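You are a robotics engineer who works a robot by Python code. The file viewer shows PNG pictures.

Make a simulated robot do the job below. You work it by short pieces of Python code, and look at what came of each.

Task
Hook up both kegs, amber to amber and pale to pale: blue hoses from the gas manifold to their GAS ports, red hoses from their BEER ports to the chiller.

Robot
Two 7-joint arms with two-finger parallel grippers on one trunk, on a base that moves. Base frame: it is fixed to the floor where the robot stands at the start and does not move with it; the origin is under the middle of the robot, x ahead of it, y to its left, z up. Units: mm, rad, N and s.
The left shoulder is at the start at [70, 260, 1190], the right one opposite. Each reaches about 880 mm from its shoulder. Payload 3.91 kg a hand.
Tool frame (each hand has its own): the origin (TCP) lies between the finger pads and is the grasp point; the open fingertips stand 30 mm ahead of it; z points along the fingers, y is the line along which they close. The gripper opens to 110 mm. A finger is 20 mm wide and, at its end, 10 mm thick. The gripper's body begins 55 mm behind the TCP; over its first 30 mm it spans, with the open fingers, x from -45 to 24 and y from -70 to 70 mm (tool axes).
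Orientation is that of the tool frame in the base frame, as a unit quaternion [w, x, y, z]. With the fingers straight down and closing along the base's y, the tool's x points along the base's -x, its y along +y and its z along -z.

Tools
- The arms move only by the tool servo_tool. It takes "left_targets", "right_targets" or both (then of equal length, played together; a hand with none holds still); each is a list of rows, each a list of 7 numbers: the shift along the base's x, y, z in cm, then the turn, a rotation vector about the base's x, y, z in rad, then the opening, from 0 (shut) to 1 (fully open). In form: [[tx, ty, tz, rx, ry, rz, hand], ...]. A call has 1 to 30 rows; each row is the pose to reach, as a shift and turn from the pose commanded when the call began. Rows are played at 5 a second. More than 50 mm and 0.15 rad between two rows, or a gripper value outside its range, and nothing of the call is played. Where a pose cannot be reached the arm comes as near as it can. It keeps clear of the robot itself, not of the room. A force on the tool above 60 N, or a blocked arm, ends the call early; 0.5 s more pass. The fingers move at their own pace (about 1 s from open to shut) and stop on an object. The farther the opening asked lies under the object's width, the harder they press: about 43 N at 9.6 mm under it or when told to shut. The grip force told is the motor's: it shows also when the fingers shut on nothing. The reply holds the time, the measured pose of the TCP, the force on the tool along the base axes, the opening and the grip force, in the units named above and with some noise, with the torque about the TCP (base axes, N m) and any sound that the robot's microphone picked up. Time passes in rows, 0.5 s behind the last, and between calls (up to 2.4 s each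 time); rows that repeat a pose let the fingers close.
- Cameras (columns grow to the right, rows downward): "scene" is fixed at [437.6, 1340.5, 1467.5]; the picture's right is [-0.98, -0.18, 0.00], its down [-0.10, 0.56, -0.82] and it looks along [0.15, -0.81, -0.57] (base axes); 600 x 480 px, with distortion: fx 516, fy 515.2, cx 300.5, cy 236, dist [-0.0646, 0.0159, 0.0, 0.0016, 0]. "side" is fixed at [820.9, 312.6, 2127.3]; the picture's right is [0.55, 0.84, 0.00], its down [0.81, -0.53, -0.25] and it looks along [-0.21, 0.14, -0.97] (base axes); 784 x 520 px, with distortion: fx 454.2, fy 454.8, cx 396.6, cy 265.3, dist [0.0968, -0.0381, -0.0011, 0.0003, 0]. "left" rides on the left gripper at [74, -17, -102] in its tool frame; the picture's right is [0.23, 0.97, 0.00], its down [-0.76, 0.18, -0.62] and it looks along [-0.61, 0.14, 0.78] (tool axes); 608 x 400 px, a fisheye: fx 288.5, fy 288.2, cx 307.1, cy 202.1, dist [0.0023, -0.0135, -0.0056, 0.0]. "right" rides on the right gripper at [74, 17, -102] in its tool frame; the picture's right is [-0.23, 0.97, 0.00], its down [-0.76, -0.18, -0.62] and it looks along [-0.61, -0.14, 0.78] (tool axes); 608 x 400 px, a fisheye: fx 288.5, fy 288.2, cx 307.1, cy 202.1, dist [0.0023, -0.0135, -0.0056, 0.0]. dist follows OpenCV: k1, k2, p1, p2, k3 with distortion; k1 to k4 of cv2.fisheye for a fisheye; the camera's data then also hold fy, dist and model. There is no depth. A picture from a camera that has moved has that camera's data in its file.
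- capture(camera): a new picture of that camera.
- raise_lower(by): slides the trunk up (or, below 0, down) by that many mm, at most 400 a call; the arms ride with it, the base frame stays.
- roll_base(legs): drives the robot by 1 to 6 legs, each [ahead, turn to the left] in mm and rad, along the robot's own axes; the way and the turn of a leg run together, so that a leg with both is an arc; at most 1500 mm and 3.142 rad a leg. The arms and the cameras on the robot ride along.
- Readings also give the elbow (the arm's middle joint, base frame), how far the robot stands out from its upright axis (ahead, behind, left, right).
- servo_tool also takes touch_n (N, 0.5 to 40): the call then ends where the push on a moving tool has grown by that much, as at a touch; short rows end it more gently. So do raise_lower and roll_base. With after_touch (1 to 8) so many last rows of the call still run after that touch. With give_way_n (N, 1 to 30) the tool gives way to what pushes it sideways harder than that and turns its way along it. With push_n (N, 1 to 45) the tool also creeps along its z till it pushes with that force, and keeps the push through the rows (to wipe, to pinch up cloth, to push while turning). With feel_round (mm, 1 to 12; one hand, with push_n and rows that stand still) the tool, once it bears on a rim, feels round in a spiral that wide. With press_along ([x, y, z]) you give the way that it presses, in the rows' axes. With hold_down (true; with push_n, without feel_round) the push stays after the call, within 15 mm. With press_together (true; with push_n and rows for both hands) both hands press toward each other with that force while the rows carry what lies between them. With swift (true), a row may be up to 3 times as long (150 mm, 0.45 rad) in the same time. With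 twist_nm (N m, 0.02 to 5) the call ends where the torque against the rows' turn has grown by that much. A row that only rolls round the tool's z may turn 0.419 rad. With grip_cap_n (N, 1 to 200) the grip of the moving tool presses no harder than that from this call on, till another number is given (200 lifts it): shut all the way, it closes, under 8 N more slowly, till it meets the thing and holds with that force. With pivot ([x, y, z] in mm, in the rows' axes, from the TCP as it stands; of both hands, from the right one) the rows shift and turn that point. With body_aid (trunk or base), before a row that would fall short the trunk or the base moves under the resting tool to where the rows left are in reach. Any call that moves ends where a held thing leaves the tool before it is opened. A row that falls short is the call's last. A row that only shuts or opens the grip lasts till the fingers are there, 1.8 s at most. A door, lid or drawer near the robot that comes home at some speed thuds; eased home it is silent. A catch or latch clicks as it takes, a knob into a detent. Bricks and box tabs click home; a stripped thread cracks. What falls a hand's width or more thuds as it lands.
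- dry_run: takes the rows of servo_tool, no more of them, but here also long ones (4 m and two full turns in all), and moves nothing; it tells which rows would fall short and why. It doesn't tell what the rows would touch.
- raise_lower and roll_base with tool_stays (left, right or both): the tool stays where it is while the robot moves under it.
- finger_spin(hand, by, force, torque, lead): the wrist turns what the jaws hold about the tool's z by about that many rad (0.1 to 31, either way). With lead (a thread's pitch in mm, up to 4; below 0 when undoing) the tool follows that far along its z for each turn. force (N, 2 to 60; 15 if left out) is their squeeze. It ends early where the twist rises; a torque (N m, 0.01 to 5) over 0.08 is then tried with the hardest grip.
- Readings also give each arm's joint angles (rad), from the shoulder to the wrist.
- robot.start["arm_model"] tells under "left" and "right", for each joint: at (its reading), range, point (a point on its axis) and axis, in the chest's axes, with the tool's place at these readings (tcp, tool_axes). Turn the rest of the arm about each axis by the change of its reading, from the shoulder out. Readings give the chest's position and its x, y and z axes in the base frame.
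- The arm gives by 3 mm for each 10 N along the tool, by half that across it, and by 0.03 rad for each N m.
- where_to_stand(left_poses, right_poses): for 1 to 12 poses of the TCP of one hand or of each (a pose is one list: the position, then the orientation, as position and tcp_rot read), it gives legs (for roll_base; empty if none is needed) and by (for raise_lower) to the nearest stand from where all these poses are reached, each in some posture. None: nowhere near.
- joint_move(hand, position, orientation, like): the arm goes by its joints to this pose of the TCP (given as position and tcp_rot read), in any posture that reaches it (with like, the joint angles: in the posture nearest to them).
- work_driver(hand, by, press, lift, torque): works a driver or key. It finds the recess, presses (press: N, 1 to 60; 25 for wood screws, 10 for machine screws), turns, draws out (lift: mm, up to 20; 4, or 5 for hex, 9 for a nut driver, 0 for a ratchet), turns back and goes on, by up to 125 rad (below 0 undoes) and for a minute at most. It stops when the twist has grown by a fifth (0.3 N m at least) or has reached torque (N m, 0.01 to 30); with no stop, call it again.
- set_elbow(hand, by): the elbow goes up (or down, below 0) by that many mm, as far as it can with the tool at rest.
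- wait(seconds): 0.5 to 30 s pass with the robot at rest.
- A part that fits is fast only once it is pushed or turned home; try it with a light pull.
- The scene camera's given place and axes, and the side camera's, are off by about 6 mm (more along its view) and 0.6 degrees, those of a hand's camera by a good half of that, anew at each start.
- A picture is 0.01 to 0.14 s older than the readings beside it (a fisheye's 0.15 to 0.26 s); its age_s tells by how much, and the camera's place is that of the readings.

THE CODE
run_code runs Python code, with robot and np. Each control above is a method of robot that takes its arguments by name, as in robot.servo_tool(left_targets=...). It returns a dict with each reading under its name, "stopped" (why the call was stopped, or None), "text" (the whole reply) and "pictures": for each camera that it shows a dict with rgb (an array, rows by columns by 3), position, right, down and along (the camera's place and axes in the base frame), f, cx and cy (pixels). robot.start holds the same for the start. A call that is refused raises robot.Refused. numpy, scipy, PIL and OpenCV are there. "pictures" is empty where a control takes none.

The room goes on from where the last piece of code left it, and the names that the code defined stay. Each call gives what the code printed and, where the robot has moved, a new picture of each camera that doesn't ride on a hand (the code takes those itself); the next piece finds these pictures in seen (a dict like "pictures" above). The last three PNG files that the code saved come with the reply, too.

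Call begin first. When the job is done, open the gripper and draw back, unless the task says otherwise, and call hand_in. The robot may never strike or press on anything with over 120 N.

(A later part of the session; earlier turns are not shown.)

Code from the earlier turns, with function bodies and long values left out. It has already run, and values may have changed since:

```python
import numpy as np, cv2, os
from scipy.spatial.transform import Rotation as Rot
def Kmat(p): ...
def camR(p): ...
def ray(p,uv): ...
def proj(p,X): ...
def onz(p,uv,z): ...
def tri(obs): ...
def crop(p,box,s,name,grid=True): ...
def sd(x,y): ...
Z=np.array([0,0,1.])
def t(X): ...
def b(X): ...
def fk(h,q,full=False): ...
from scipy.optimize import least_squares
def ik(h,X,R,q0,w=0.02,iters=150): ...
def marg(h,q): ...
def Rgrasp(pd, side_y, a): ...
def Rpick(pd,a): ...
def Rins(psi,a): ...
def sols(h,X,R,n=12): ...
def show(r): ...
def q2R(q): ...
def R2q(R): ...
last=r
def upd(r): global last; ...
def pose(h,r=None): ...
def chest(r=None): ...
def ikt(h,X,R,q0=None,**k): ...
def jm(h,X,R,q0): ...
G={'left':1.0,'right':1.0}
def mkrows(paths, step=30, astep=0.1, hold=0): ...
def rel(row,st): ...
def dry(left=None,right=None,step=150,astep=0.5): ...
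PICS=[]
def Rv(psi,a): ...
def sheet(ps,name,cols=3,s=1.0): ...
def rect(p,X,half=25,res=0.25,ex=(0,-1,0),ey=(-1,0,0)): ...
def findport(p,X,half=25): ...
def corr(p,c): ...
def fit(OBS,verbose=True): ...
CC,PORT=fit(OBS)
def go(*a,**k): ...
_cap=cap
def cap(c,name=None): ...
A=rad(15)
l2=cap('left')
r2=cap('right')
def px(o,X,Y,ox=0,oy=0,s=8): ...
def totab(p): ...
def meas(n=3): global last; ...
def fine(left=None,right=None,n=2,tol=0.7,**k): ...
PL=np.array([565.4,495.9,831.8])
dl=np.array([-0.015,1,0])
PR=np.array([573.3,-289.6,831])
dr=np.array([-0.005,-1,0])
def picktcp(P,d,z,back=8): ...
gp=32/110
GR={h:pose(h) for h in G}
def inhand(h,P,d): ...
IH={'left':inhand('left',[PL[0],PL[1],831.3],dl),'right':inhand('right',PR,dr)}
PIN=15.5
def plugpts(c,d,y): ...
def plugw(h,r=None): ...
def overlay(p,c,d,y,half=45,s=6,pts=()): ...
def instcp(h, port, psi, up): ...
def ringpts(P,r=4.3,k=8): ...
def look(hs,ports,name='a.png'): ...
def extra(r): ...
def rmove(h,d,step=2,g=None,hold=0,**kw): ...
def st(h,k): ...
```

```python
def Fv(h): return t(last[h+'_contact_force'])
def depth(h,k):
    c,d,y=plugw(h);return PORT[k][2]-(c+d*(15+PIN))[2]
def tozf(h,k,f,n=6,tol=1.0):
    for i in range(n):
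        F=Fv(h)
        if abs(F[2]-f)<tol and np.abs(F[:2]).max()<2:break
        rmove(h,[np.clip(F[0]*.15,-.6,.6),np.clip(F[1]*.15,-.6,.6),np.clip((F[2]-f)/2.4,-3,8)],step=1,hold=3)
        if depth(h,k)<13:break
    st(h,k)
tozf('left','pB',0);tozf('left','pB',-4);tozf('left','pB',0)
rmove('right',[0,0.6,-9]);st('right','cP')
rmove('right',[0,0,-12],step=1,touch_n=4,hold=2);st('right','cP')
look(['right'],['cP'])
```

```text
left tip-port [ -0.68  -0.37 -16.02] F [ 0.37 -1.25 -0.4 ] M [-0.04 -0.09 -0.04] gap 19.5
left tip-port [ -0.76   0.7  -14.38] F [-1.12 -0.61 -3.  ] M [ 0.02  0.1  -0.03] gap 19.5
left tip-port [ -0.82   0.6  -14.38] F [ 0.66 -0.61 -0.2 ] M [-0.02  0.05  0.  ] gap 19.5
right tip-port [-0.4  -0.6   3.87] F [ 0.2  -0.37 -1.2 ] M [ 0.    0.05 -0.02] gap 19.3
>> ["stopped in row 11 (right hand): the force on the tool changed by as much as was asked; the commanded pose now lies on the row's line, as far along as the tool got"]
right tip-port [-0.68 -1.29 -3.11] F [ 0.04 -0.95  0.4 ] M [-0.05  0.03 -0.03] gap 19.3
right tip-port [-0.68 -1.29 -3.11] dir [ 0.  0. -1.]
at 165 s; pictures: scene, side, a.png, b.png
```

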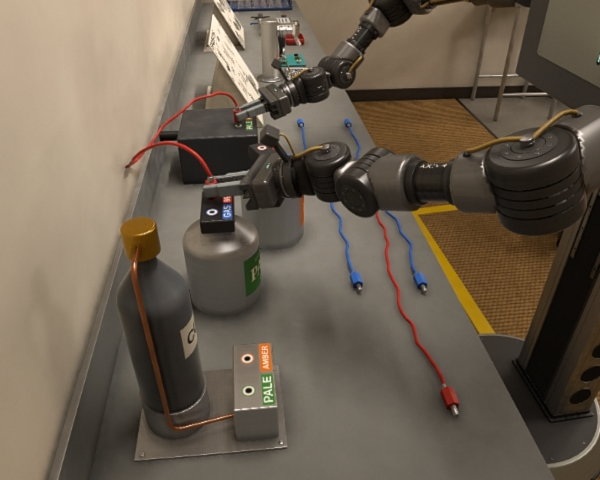

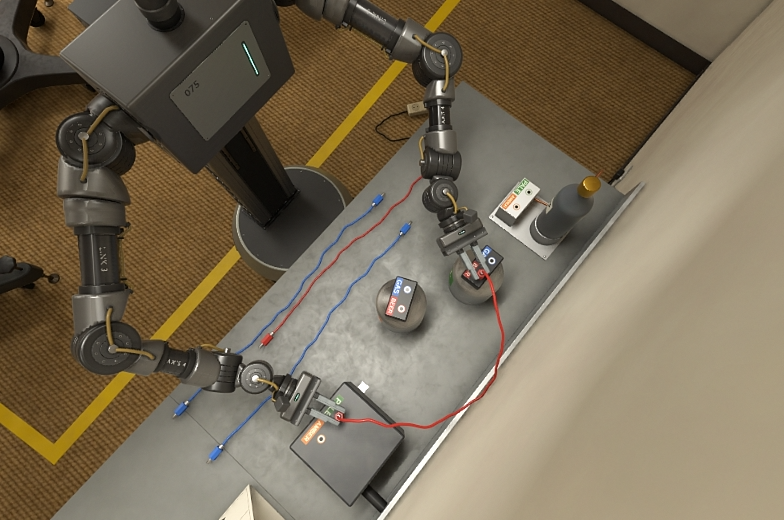

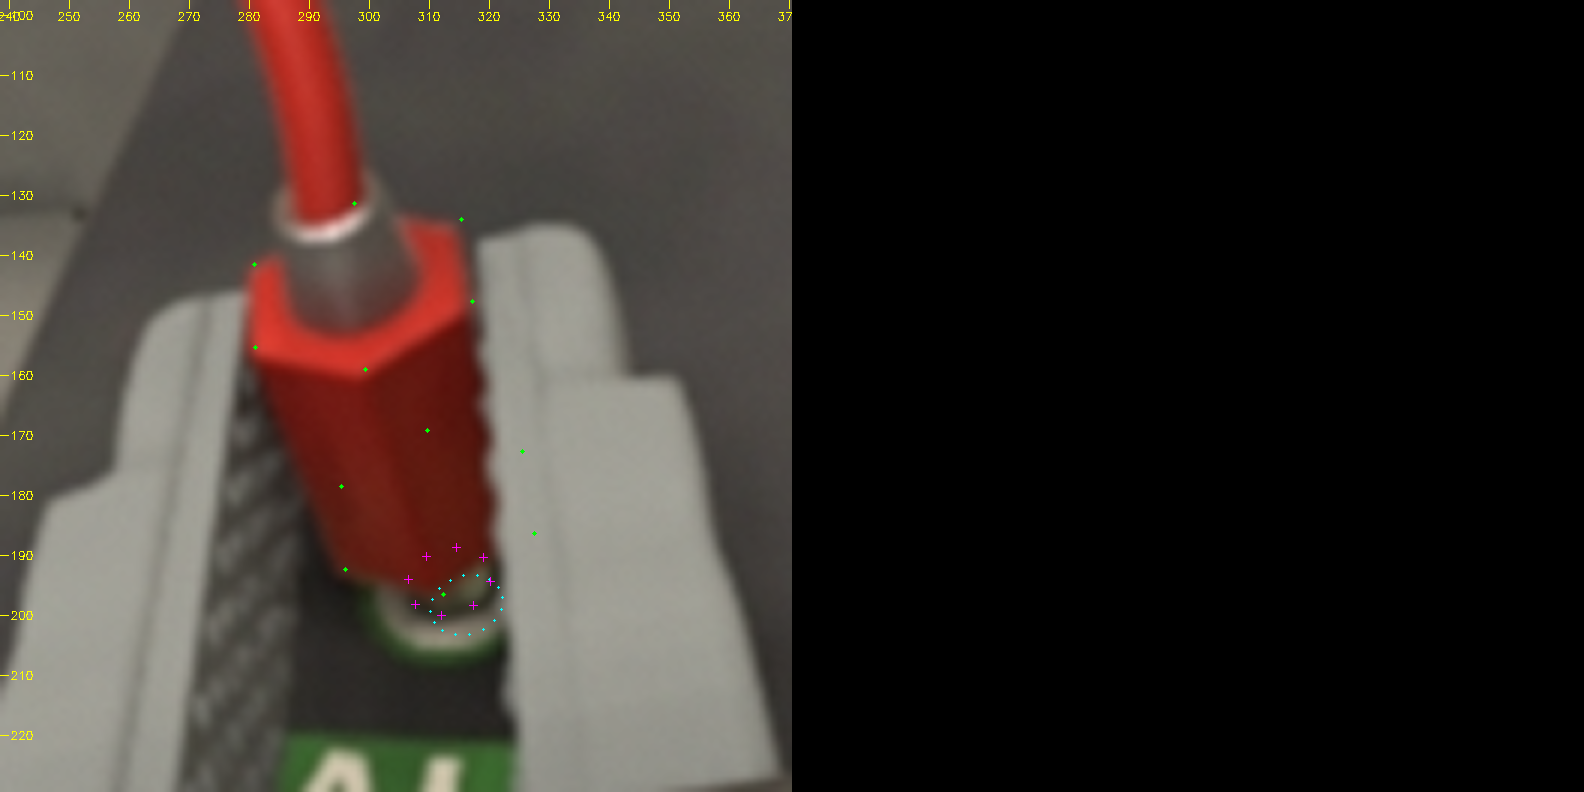

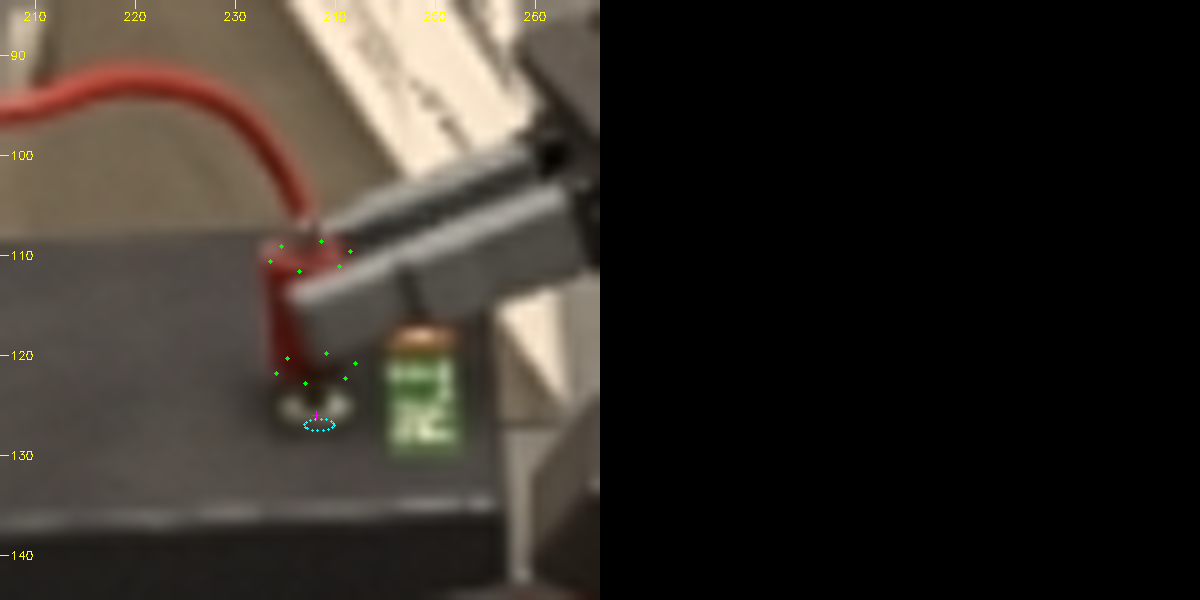

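```python
def press(h,k,fmax=27):
    snap=False
    for i in range(16):
        F=Fv(h);d=depth(h,k)
        dz=4 if F[2]<10 else 2.5
        r=rmove(h,[np.clip(F[0]*.12,-.5,.5),np.clip(F[1]*.12,-.5,.5),-dz],step=0.6,hold=2);st(h,k)
        snap=snap or 'snap' in r['text']
        F=Fv(h)
        if (snap and F[2]>17) or F[2]>fmax or np.abs(F[:2]).max()>9 or (F[2]>12 and depth(h,k)<1.5):break
    return snap
print(press('right','cP'))
pa=cap('right')
tozf('right','cP',0);tozf('right','cP',-4);pb=cap('right');tozf('right','cP',0)
pc=cap('left');tozf('left','pB',15,n=4,tol=3);pd=cap('left');tozf('left','pB',0);pe=cap('left')
sheet([crop(p,(270,170,350,240),5,None) for p in (pa,pb,pc,pd,pe)],'a.png',cols=3)
```

```text
right tip-port [ 0.41 -0.48 -4.3 ] F [-1.29 -4.1   4.9 ] M [-0.1  -0.03 -0.08] gap 19.3
right tip-port [ 0.18  0.12 -8.3 ] F [-0.29 -3.14  4.8 ] M [-0.08 -0.04 -0.06] gap 19.3
right tip-port [ -1.05  -1.25 -10.42] F [-2.38 -1.39  9.4 ] M [ 0.02 -0.13 -0.03] gap 19.3
right tip-port [ -1.56   0.56 -10.21] F [-3.85 -1.07 13.5 ] M [ 0.08 -0.17  0.  ] gap 19.3
>> ['heard: snap']
right tip-port [ -0.97  -1.5  -14.24] F [-2.28 -0.69 12.1 ] M [ 0.04 -0.16  0.01] gap 19.3
right tip-port [ -1.17  -1.1  -16.68] F [-1.17 -0.81 14.2 ] M [ 0.04 -0.19  0.  ] gap 19.3
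right tip-port [ -1.12  -1.16 -16.68] F [-4.46  0.05 19.3 ] M [ 0.   -0.18  0.  ] gap 19.3
True
right tip-port [ -1.24  -1.23 -16.63] F [-0.37  2.3   0.6 ] M [ 0.06 -0.03  0.1 ] gap 19.3
right tip-port [ -0.31  -0.64 -15.03] F [ 0.65  1.16 -4.1 ] M [-0.04  0.07  0.04] gap 19.3
right tip-port [ -0.27  -0.51 -14.97] F [-1.37 -1.48  0.4 ] M [-0.02  0.07 -0.02] gap 19.3
left tip-port [ -0.66   0.13 -15.43] F [-0.9  1.2 12.9] M [ 0.   -0.21  0.01] gap 19.5
left tip-port [ -0.7    0.26 -15.32] F [-1.03 -1.05  3.6 ] M [-0.03 -0.01 -0.02] gap 19.5
at 199 s; pictures: scene, side, a.png
```

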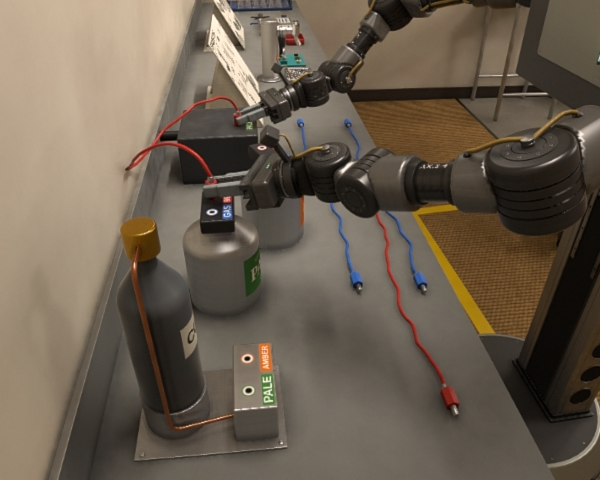

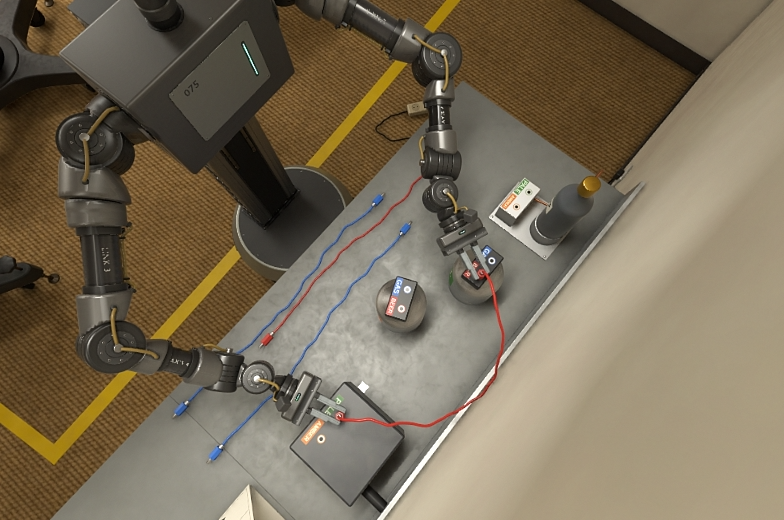

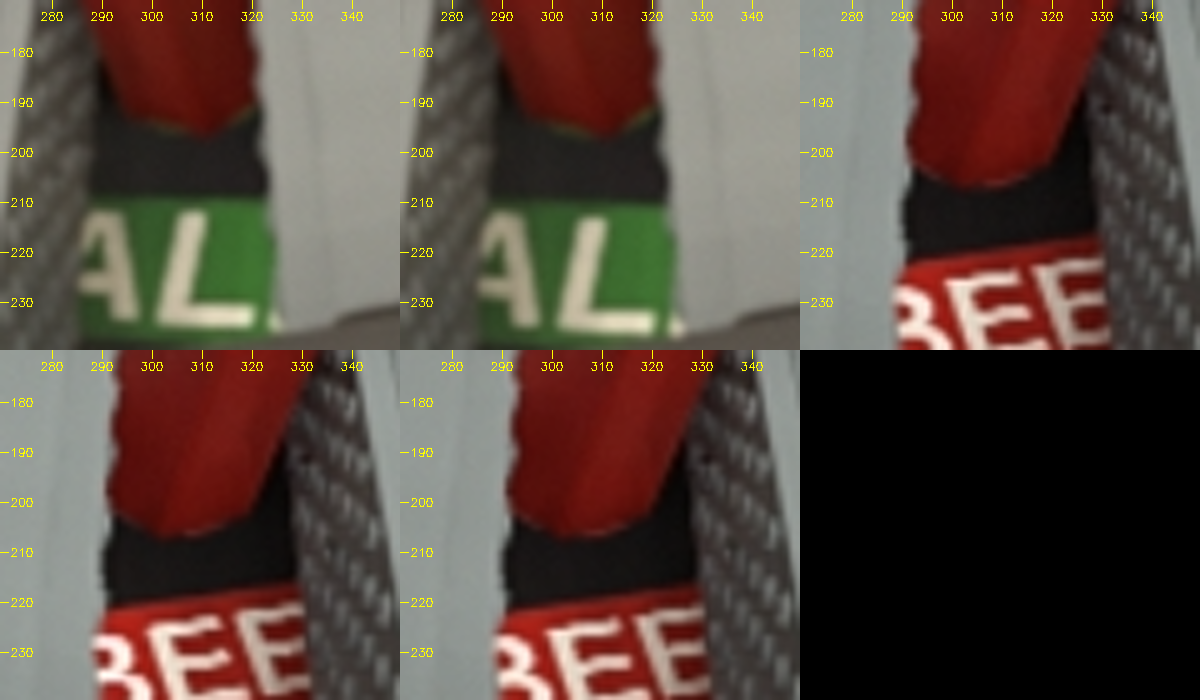

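```python
tozf('right','cP',12,n=3,tol=3);tozf('right','cP',2,n=3,tol=2)
def release(hs,gap=33,back=70):
    meas(1)
    go(**{h:(None,None,gap/110) for h in hs},hold=4,quiet=True)
    tg={}
    for h in hs:
        X,R=pose(h);tg[h]=(X-R[:,2]*back+[0,0,8],None,None)
    return go(**tg,step=6,hold=1,touch_n=6)
r=release(['left','right'])
pa=cap('left');pb=cap('right');sheet([pa,pb],'a.png',cols=2,s=1.4)
```

```text
right tip-port [ -1.48   0.09 -14.43] F [-1.73 -0.23 13.2 ] M [ 0.07 -0.17  0.05] gap 19.3
right tip-port [ -1.5    0.02 -14.37] F [1.07 0.11 2.6 ] M [ 0.02 -0.15 -0.01] gap 19.3
!! off left [ 1.2   1.14 -2.58] 0.0
!! off right [-2.36 -0.44 -2.03] 0.002
left tcp(t) [ 777.41  422.08 1066.9 ] F(t) [-0.2   0.37 -1.  ] M [-0.03  0.03 -0.03] gap 33.4 grip 0.0 q [ 1.22  0.57 -1.69  1.65  0.22 -0.7  -1.77]
right tcp(t) [ 730.27 -109.35  997.1 ] F(t) [ 0.28  0.23 -0.5 ] M [ 0.    0.   -0.01] gap 33.2 grip 0.1 q [ 1.22  1.08 -2.05  1.63  0.59 -0.33 -1.7 ]
t 211.1 stopped: None
at 211 s; pictures: scene, side, a.png
```

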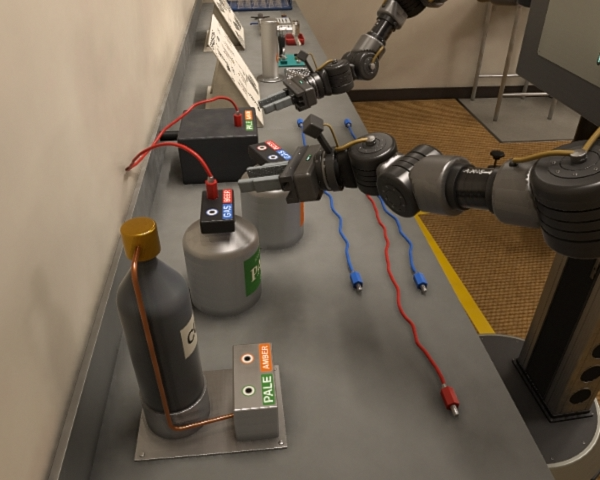

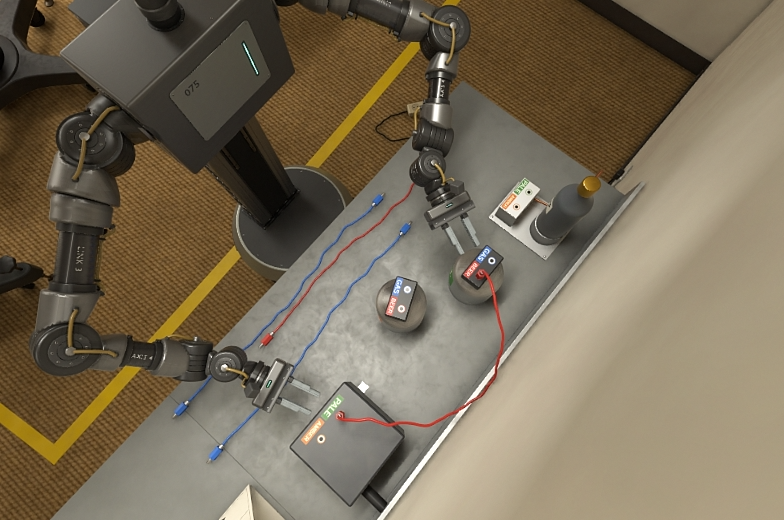

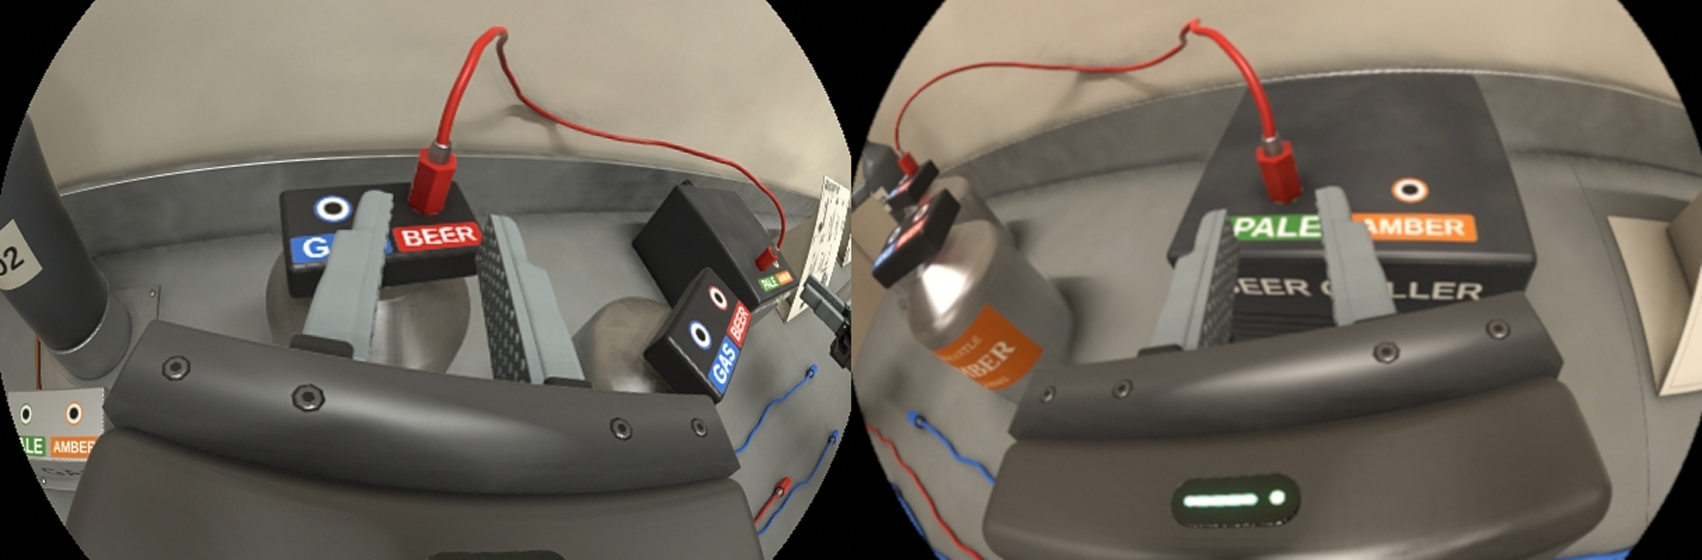

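```python
from scipy.optimize import minimize
# rigid mount: build each hand picture's pose from the TCP reading beside it
MOUNT={}
for h in ('left','right'):
    ps=[p for p in PICS if p['cam']==h]
    MOUNT[h]=(np.median([p['tcp'][1].T@(p['position']-p['tcp'][0]) for p in ps],0),Rot.from_matrix([p['tcp'][1].T@camR(p) for p in ps]).mean().as_matrix())
print(MOUNT)
def cap(c,name=None):
    p=_cap(c,name);raw=p
    if c in MOUNT:
        p=dict(p);X,R=p['tcp'];p['position']=X+R@MOUNT[c][0];p['right'],p['down'],p['along']=(R@MOUNT[c][1]).T
    p=corr(p,CC[c]);p['raw']=raw
    return p
def cmask(im,col):
    f=im.astype(float);R_,G_,B_=f[...,0],f[...,1],f[...,2]
    return ((B_-R_)/(B_+R_+10)>0.16) if col=='blue' else ((R_-G_)/(R_+G_+10)>0.3)
def fitplug(p,c0,d0,col,z=831.0,half=55,s=4):
    u0=proj(p,c0)[0];x0=max(int(u0[0]-half),0);y0=max(int(u0[1]-half),0)
    im=crop(p,(x0,y0,x0+2*half,y0+2*half),s,None,grid=False)
    m=cmask(im,col).astype(np.uint8)
    dt=cv2.distanceTransform(m,cv2.DIST_L2,5);j,i=np.unravel_index(dt.argmax(),dt.shape)
    n,lab=cv2.connectedComponents(m);m=(lab==lab[j,i]).astype(np.uint8)
    k=int(dt.max()*.8)|1;core=cv2.morphologyEx(m,cv2.MORPH_OPEN,cv2.getStructuringElement(cv2.MORPH_ELLIPSE,(k,k)))
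    m=m&cv2.dilate(core,np.ones((k,k),np.uint8))
    pts=np.argwhere(m)[:,::-1];an=np.arange(48)*2*np.pi/48;D=np.c_[np.cos(an),np.sin(an)]
    sup=(((pts+.5)/s-.5+[x0,y0])@D.T).max(0)
    def mk(x): d=np.array([np.cos(x[2]),np.sin(x[2]),0]);return np.array([x[0],x[1],z]),d,np.cross(Z,d)
    def res(x):
        a,b_,_=plugpts(*mk(x));return (proj(p,np.r_[a,b_])@D.T).max(0)+x[3]-sup
    cc=onz(p,(pts.mean(0)+.5)/s-.5+[x0,y0],z)
    so=least_squares(res,[cc[0],cc[1],np.arctan2(d0[1],d0[0]),0],loss='soft_l1',f_scale=.7)
    c,d,y=mk(so.x);print('fit',c,d,'bias',round(so.x[3],2),'rms',round(float(np.sqrt((so.fun**2).mean())),2))
    return c,d,overlay(p,c,d,y,half=50,s=6)
_=fitplug(l2,PL,dl,'red');_=fitplug(r2,PR,dr,'red');print(PL,PR)
PL=np.array([602,411,831.]);PR=np.array([629,-377,831.]);dl=np.array([0,1.,0]);dr=np.array([0,-1.,0])
wl=[([640,470,1120],Rv(-35,20),gp),([590,430,1030],Rpick(dl,A),gp),(picktcp(PL,dl,895),Rpick(dl,A),gp)]
wr=[([640,-190,1080],Rv(25,20),gp),([620,-340,1030],Rpick(dr,A),gp),(picktcp(PR,dr,895),Rpick(dr,A),gp)]
dry(left=wl+[(picktcp(PL,dl,850),None,None)],right=wr+[(picktcp(PR,dr,850),None,None)])
```

```text
{'left': (array([  74.19,  -16.72, -101.83]), array([[ 0.23, -0.76, -0.61],
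       [ 0.97,  0.18,  0.14],
       [-0.  , -0.62,  0.78]])), 'right': (array([  74.15,   16.24, -101.7 ]), array([[-0.23, -0.76, -0.61],
       [ 0.97, -0.18, -0.14],
       [-0.  , -0.62,  0.78]]))}
fit [564.88 496.77 831.  ] [0.01 1.   0.  ] bias -1.01 rms 0.65
fit [ 572.81 -290.44  831.  ] [ 0. -1.  0.] bias -1.61 rms 0.74
[565.4 495.9 831.8] [ 573.3 -289.6  831. ]
every row is in reach
at 211 s; pictures: scene, side
```

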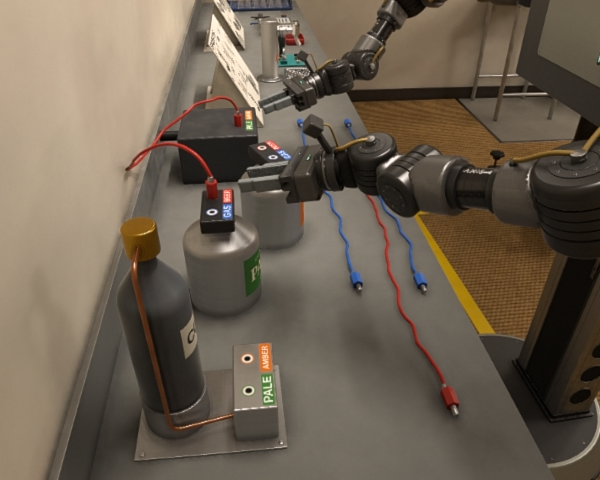

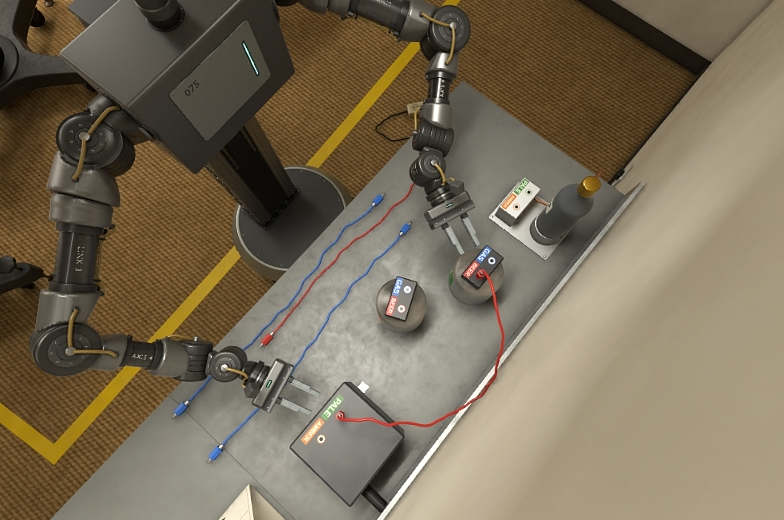

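```python
r=go(left=wl,right=wr,step=22,astep=0.09,hold=3)
def locate(col):
    global PL,dl,PR,dr
    pa=cap('left');pb=cap('right')
    PL,dl,ia=fitplug(pa,PL,dl,col);PR,dr,ib=fitplug(pb,PR,dr,col)
    sheet([ia,ib],'a.png',cols=2);sheet([pa,pb],'b.png',cols=2)
locate('blue')
```

```text
left tcp(t) [601.45 402.05 896.6 ] F(t) [-0.91 -0.26 -0.5 ] M [-0.02  0.01 -0.02] gap 31.9 grip 0.0 q [ 1.57 -0.1  -2.28  1.31 -1.14  0.12 -1.76]
right tcp(t) [ 628.77 -367.48  893.6 ] F(t) [ 0.3 -0.4  0.7] M [ 0.   -0.03 -0.03] gap 32.1 grip 0.1 q [ 1.46  0.84 -2.29  0.81 -0.94  0.2  -2.96]
t 219.8 stopped: None
fit [600.79 409.96 831.  ] [-0.02  1.    0.  ] bias -0.67 rms 1.04
fit [ 628.13 -378.18  831.  ] [ 0.05 -1.    0.  ] bias -1.21 rms 0.9
at 220 s; pictures: scene, side, a.png, b.png
```

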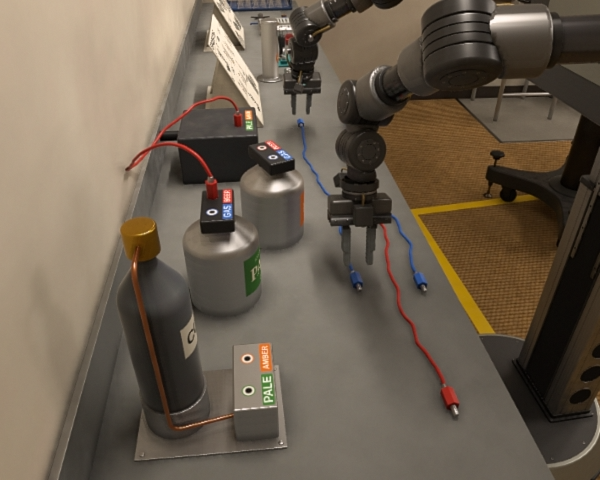

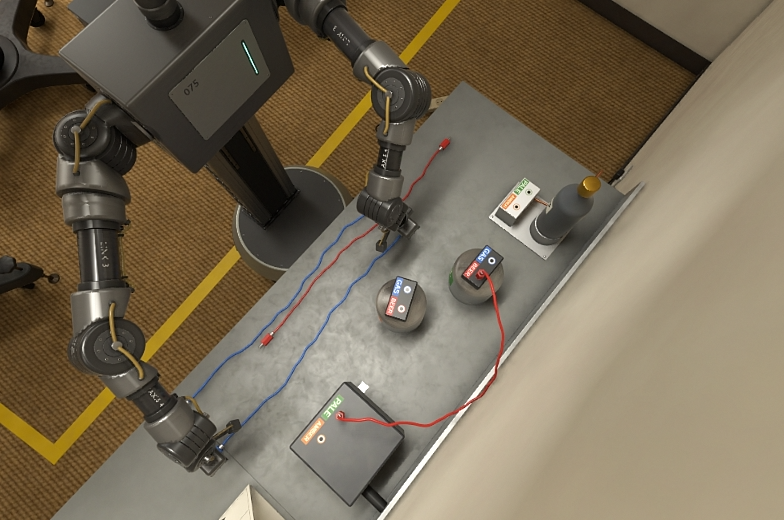

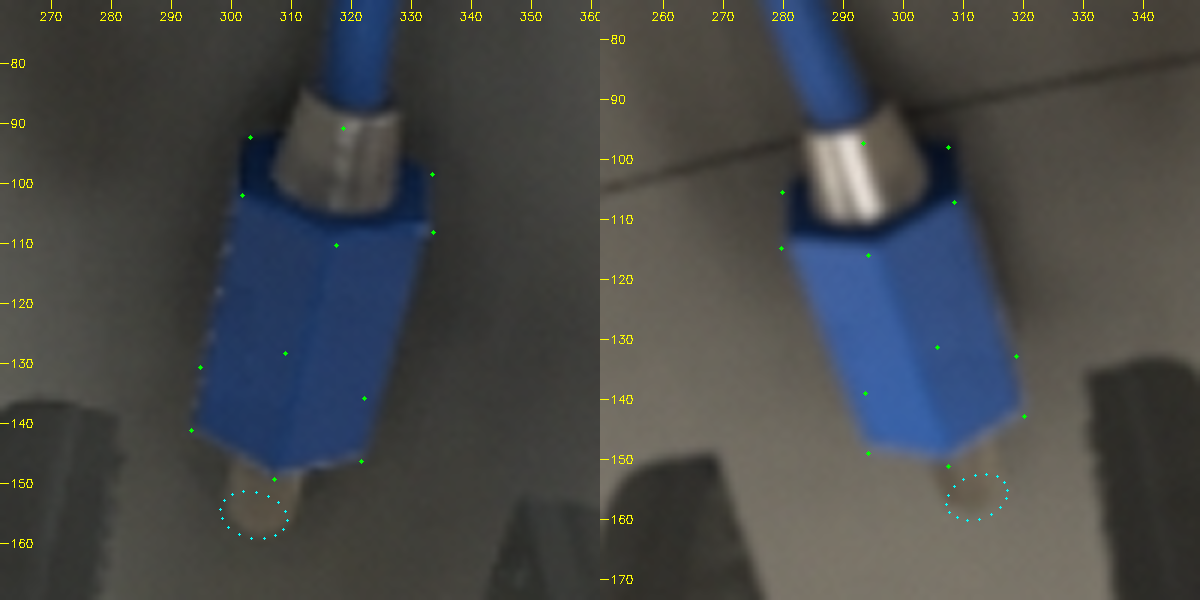

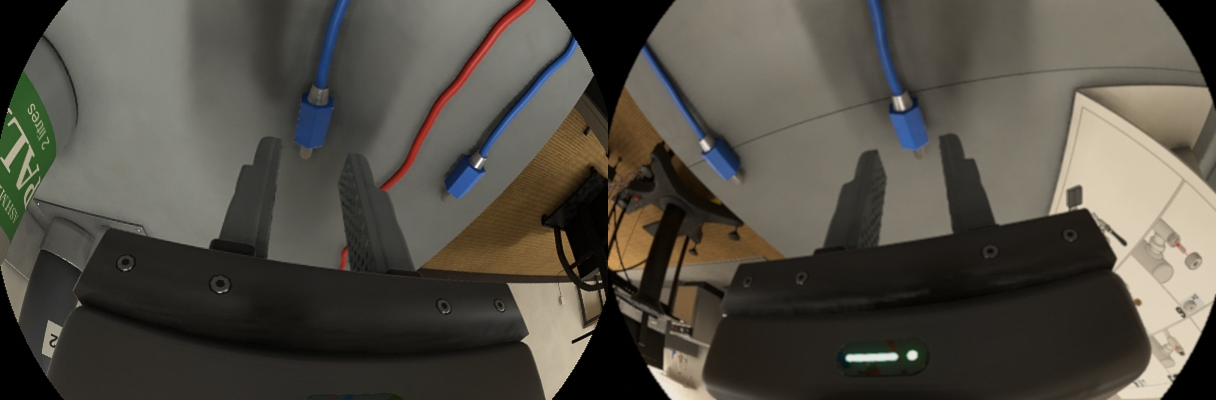

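```python
def grab():
    global GR,IH
    r=go(left=(picktcp(PL,dl,866),Rpick(dl,A),gp),right=(picktcp(PR,dr,866),Rpick(dr,A),gp),step=8,astep=.04,hold=2,quiet=True)
    for h,P,d in (('left',PL,dl),('right',PR,dr)):
        e=picktcp(P,d,847)-pose(h)[0];e[:2]*=.6
        r=rmove(h,e,step=1.5,touch_n=3);print(h,'touch at',pose(h)[0],r['stopped'] is not None)
        if pose(h)[0][2]>855: print('too high');return False
        rmove(h,[0,0,1.3])
    r=go(left=(None,None,0),right=(None,None,0),hold=5)
    GR={h:pose(h) for h in G}
    IH={'left':inhand('left',PL,dl),'right':inhand('right',PR,dr)};print(IH)
    Xl,_=pose('left');Xr,_=pose('right')
    r=go(left=(Xl+[0,-5,40],None,None),right=(Xr+[0,5,40],None,None),step=8,hold=2,quiet=True)
    return True
def lookhand():
    ims=[]
    for h in ('left','right'):
        p=cap(h);ims.append(overlay(p,*plugw(h),half=50,s=7))
    sheet(ims,'a.png',cols=2)
PL=PL-dl*1;PR=PR-dr*1;dr=np.array([0.025,-1,0]);dr/=np.linalg.norm(dr)
if grab():lookhand()
```

```text
!! off right [ 1.72 -2.29  1.1 ] 0.003
>> ["stopped in row 12 (left hand): the force on the tool changed by as much as was asked; the commanded pose now lies on the row's line, as far along as the tool got"]
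left touch at [601.23 402.74 852.2 ] True
>> ["stopped in row 13 (right hand): the force on the tool changed by as much as was asked; the commanded pose now lies on the row's line, as far along as the tool got"]
right touch at [ 628.61 -370.56  851.2 ] True
left tcp(t) [601.94 399.09 851.8 ] F(t) [ 0.38 -0.11 -0.3 ] M [ 0.    0.02 -0.01] gap 19.3 grip 42.4 q [ 1.45 -0.12 -2.27  1.16 -1.15  0.07 -1.82]
right tcp(t) [ 628.02 -369.35  852.2 ] F(t) [ 0.19 -0.78  0.2 ] M [0.03 0.   0.  ] gap 19.4 grip 43.2 q [ 1.34  0.78 -2.29  0.68 -0.85  0.27 -2.97]
t 230.9 stopped: None
{'left': (array([-4.13,  0.  , 22.65]), array([-0.97,  0.  ,  0.26])), 'right': (array([-2.14,  0.  , 22.5 ]), array([-0.97,  0.  ,  0.26]))}
at 233 s; pictures: scene, side, a.png
```

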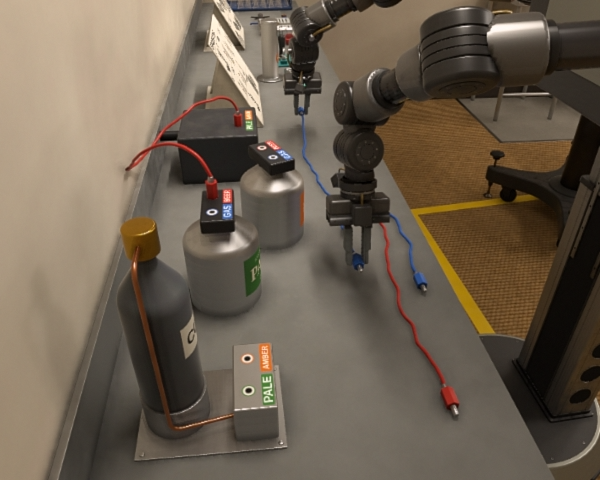

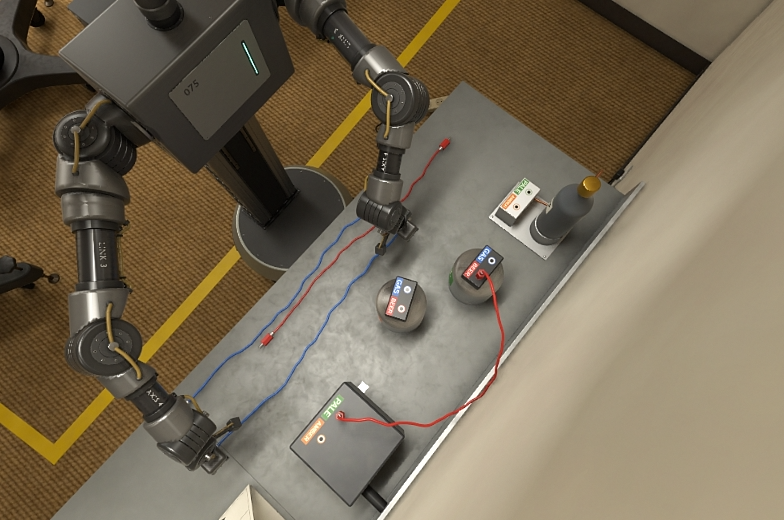

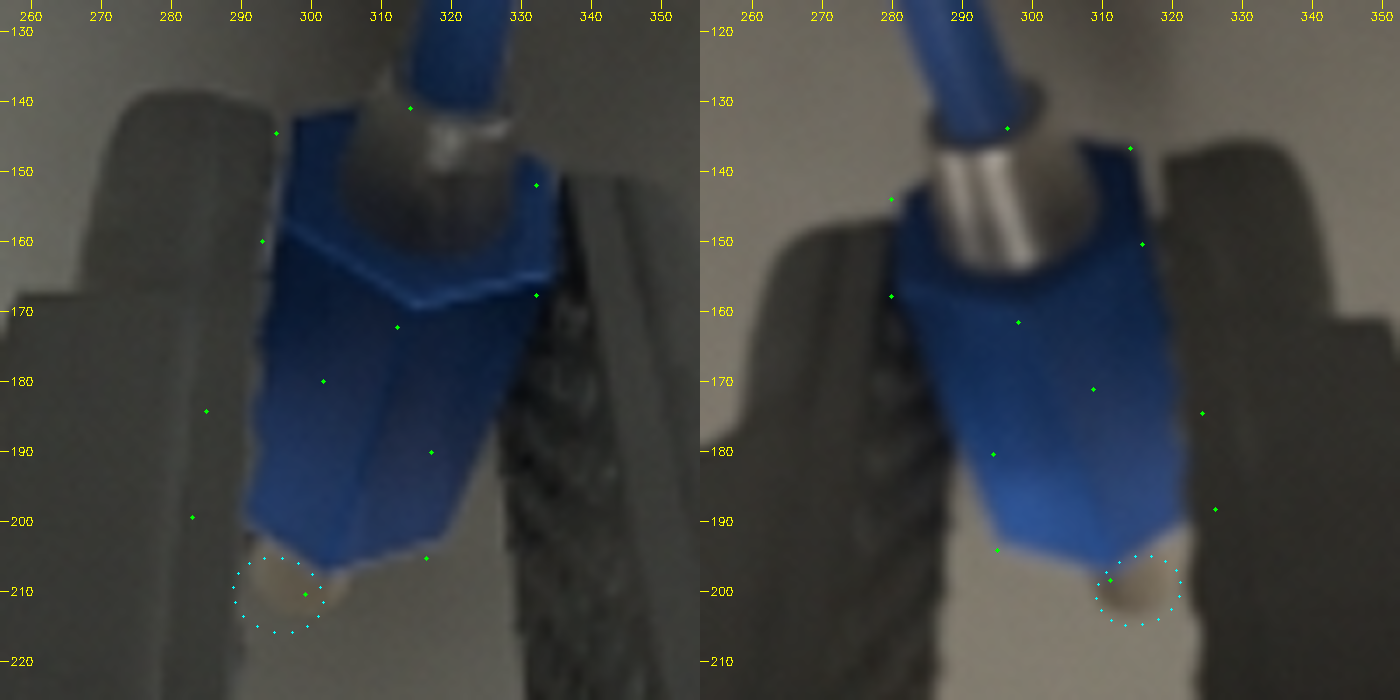

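```python
dA=np.array([-np.cos(A),0,np.sin(A)])
IH={'left':(np.array([-2.1,0,23.0]),dA),'right':(np.array([-1.5,0,22.5]),dA)}
wl=[([570,385,1000],None,None),([570,480,1180],Rv(-35,15),None)]
wr=[([580,-345,1000],None,None),([580,-130,1180],Rv(35,15),None)]
r=go(left=wl,right=wr,step=16,astep=0.07,hold=3)
wl=[([620,760,1200],Rv(-35,15),None),instcp('left',PORT['mP'],-35,120),instcp('left',PORT['mP'],-35,-30)]
wr=[([640,330,1200],Rv(35,15),None),instcp('right',PORT['pG'],20,80),instcp('right',PORT['pG'],15,-30)]
dry(left=wl,right=wr)
for h,w in (('left',wl),('right',wr)):
    for x in w:
        q,e=ikt(h,x[0],x[1]);print(h,q,round(e,1))
```

```text
!! off left [ 1.55  3.41 -1.1 ] 0.006
left tcp(t) [ 571.55  483.41 1178.9 ] F(t) [ 0.41 -0.74 -0.6 ] M [0.04 0.   0.01] gap 19.3 grip 43.0 q [ 1.33  1.11 -1.6   2.44 -0.06 -0.7  -1.68]
right tcp(t) [ 581.77 -129.13 1180.3 ] F(t) [ 0.14  0.48 -0.3 ] M [-0.03 -0.01 -0.05] gap 19.4 grip 43.3 q [ 1.92  1.71 -2.1   2.15 -0.15  0.08 -1.74]
t 241.2 stopped: None
every row is in reach
left [ 1.32  1.52 -1.45  1.85 -0.16  0.3  -1.71] 0.0
left [ 1.17  0.93 -1.52  1.12  0.02  0.44 -1.8 ] 0.0
left [ 0.92  0.6  -1.45  0.47  0.21  0.77 -1.85] 0.0
right [ 1.6   0.38 -1.71  2.12 -0.4  -1.12 -1.11] 0.0
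right [ 1.4  -0.08 -1.65  1.04 -0.11 -0.81 -1.47] 0.0
right [ 1.17 -0.21 -1.69  0.73  0.17 -0.73 -1.65] 0.0
at 241 s; pictures: scene, side
```

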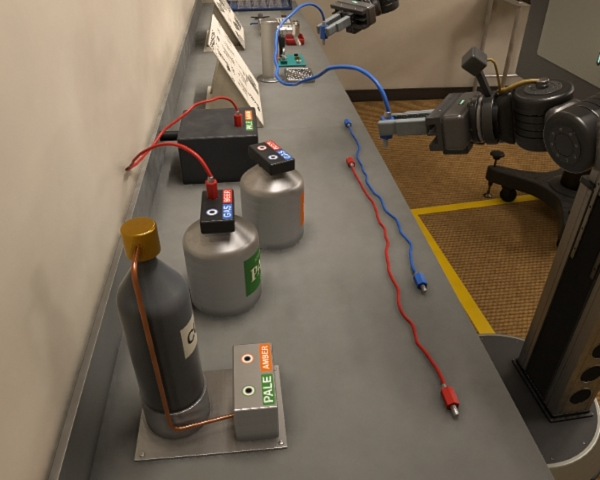

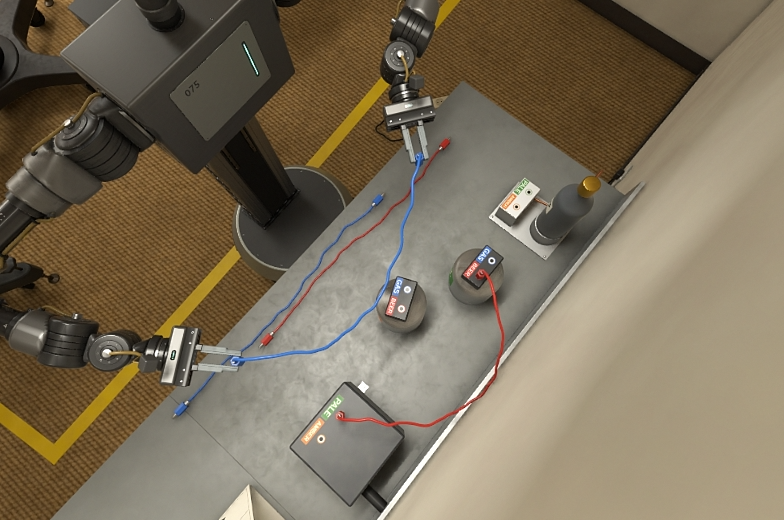

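```python
r=go(left=([610,730,1230],Rv(-40,15),None),right=([660,400,1270],Rv(25,15),None),step=18,astep=0.07,hold=2)
r=upd(robot.raise_lower(by=-80));show(r)
pa=cap('left');pb=cap('right');sheet([pa,pb],'a.png',cols=2,s=1.2)
```

```text
!! off left [-3.32 -2.92  0.8 ] 0.01
left tcp(t) [ 606.68  727.08 1230.8 ] F(t) [-0.07 -0.6   0.  ] M [-0.01  0.02  0.03] gap 19.3 grip 42.9 q [ 1.47  1.52 -1.52  1.92 -0.23  0.32 -1.68]
right tcp(t) [ 660.85  397.92 1270.1 ] F(t) [ 0.32  0.01 -0.9 ] M [-0.01  0.06  0.  ] gap 19.4 grip 42.8 q [ 2.19 -0.14 -2.07  1.88 -0.92 -0.89  0.07]
t 249.6 stopped: None
left tcp(t) [ 607.09  727.07 1150.4 ] F(t) [-0.18 -0.26 -0.4 ] M [0.01 0.01 0.01] gap 19.3 grip 43.1 q [ 1.46  1.52 -1.52  1.92 -0.22  0.32 -1.68]
right tcp(t) [ 659.51  397.59 1191.  ] F(t) [ 0.12  0.07 -0.5 ] M [-0.04  0.07  0.  ] gap 19.4 grip 42.8 q [ 2.19 -0.14 -2.07  1.88 -0.92 -0.89  0.08]
t 251.2 stopped: None
at 252 s; pictures: scene, side, a.png
```

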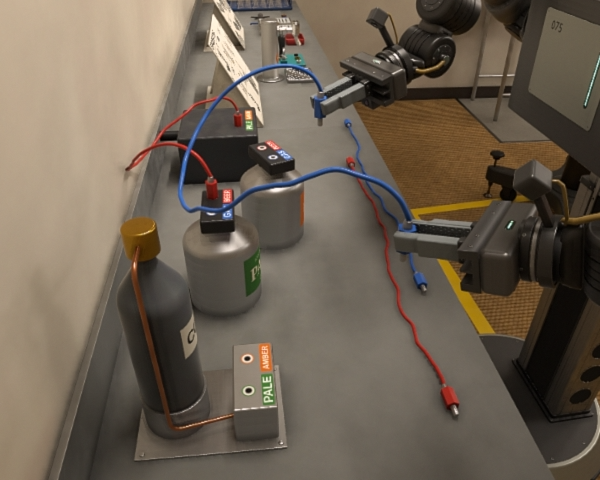

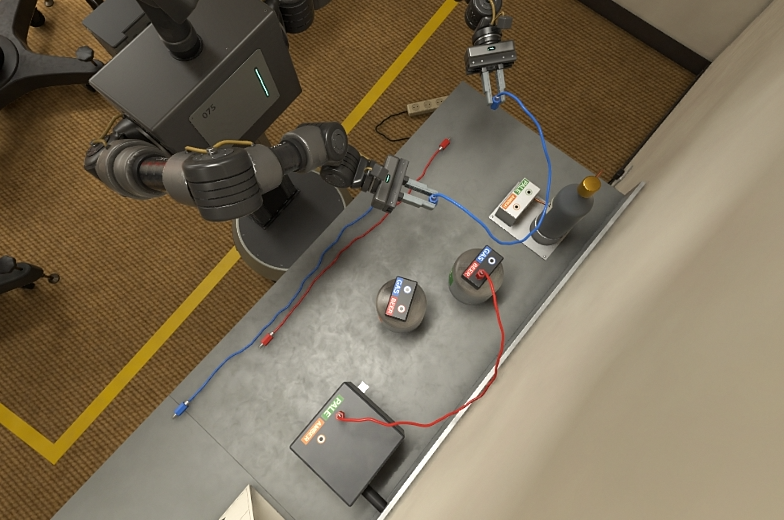

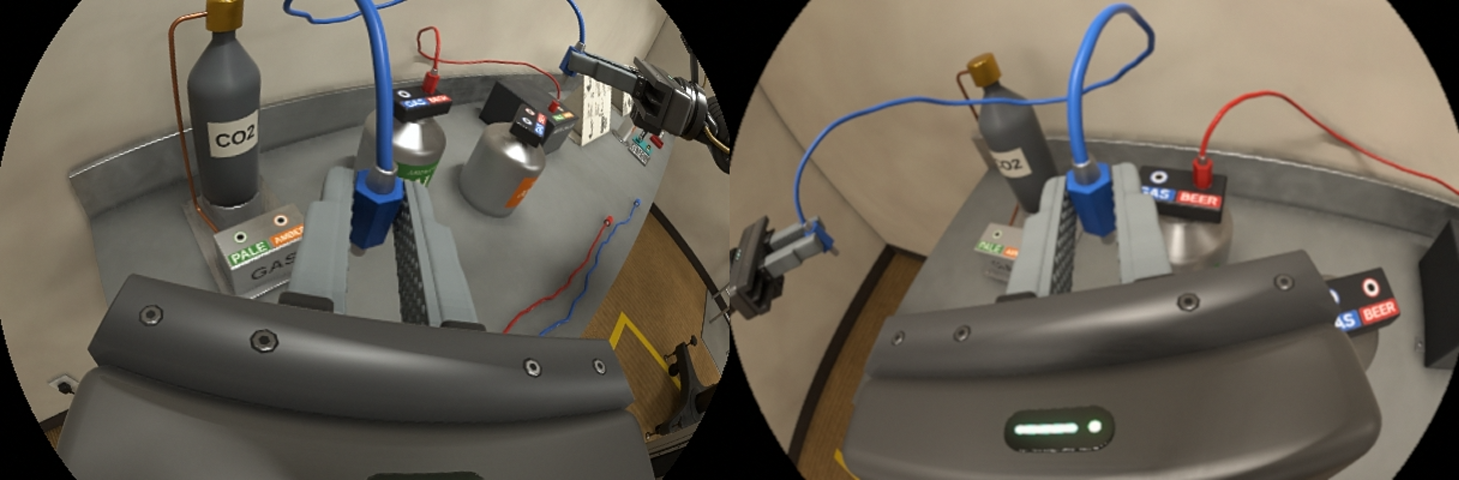

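```python
wl=[([690,670,1070],Rv(-45,15),None),([775,700,1010],Rv(-45,15),None),instcp('left',PORT['mP'],-45,35)]
wr=[([750,410,1165],Rv(20,15),None),([825,428,1125],Rv(15,15),None),instcp('right',PORT['pG'],12,45)]
dry(left=wl+[instcp('left',PORT['mP'],-45,-30)],right=wr+[instcp('right',PORT['pG'],12,-30)])
r=go(left=wl,right=wr,step=10,astep=0.05,hold=2,touch_n=8)
pa=cap('left');pb=cap('right');sheet([pa,pb],'a.png',cols=2,s=1.4)
```

```text
every row is in reach
!! off right [ 0.6   2.23 -3.8 ] 0.002
left tcp(t) [798.75 723.69 971.7 ] F(t) [-0.2  1.1 -0.5] M [-0.01  0.05 -0.01] gap 19.3 grip 42.6 q [ 1.21  0.83 -1.62  0.85  0.05  0.77 -1.8 ]
right tcp(t) [ 839.99  437.13 1099.6 ] F(t) [-0.77 -0.5   0.5 ] M [-0.02  0.01  0.  ] gap 19.4 grip 43.4 q [ 1.7  -0.26 -2.05  0.95 -0.54 -0.76 -0.64]
t 264.9 stopped: None
at 265 s; pictures: scene, side, a.png
```

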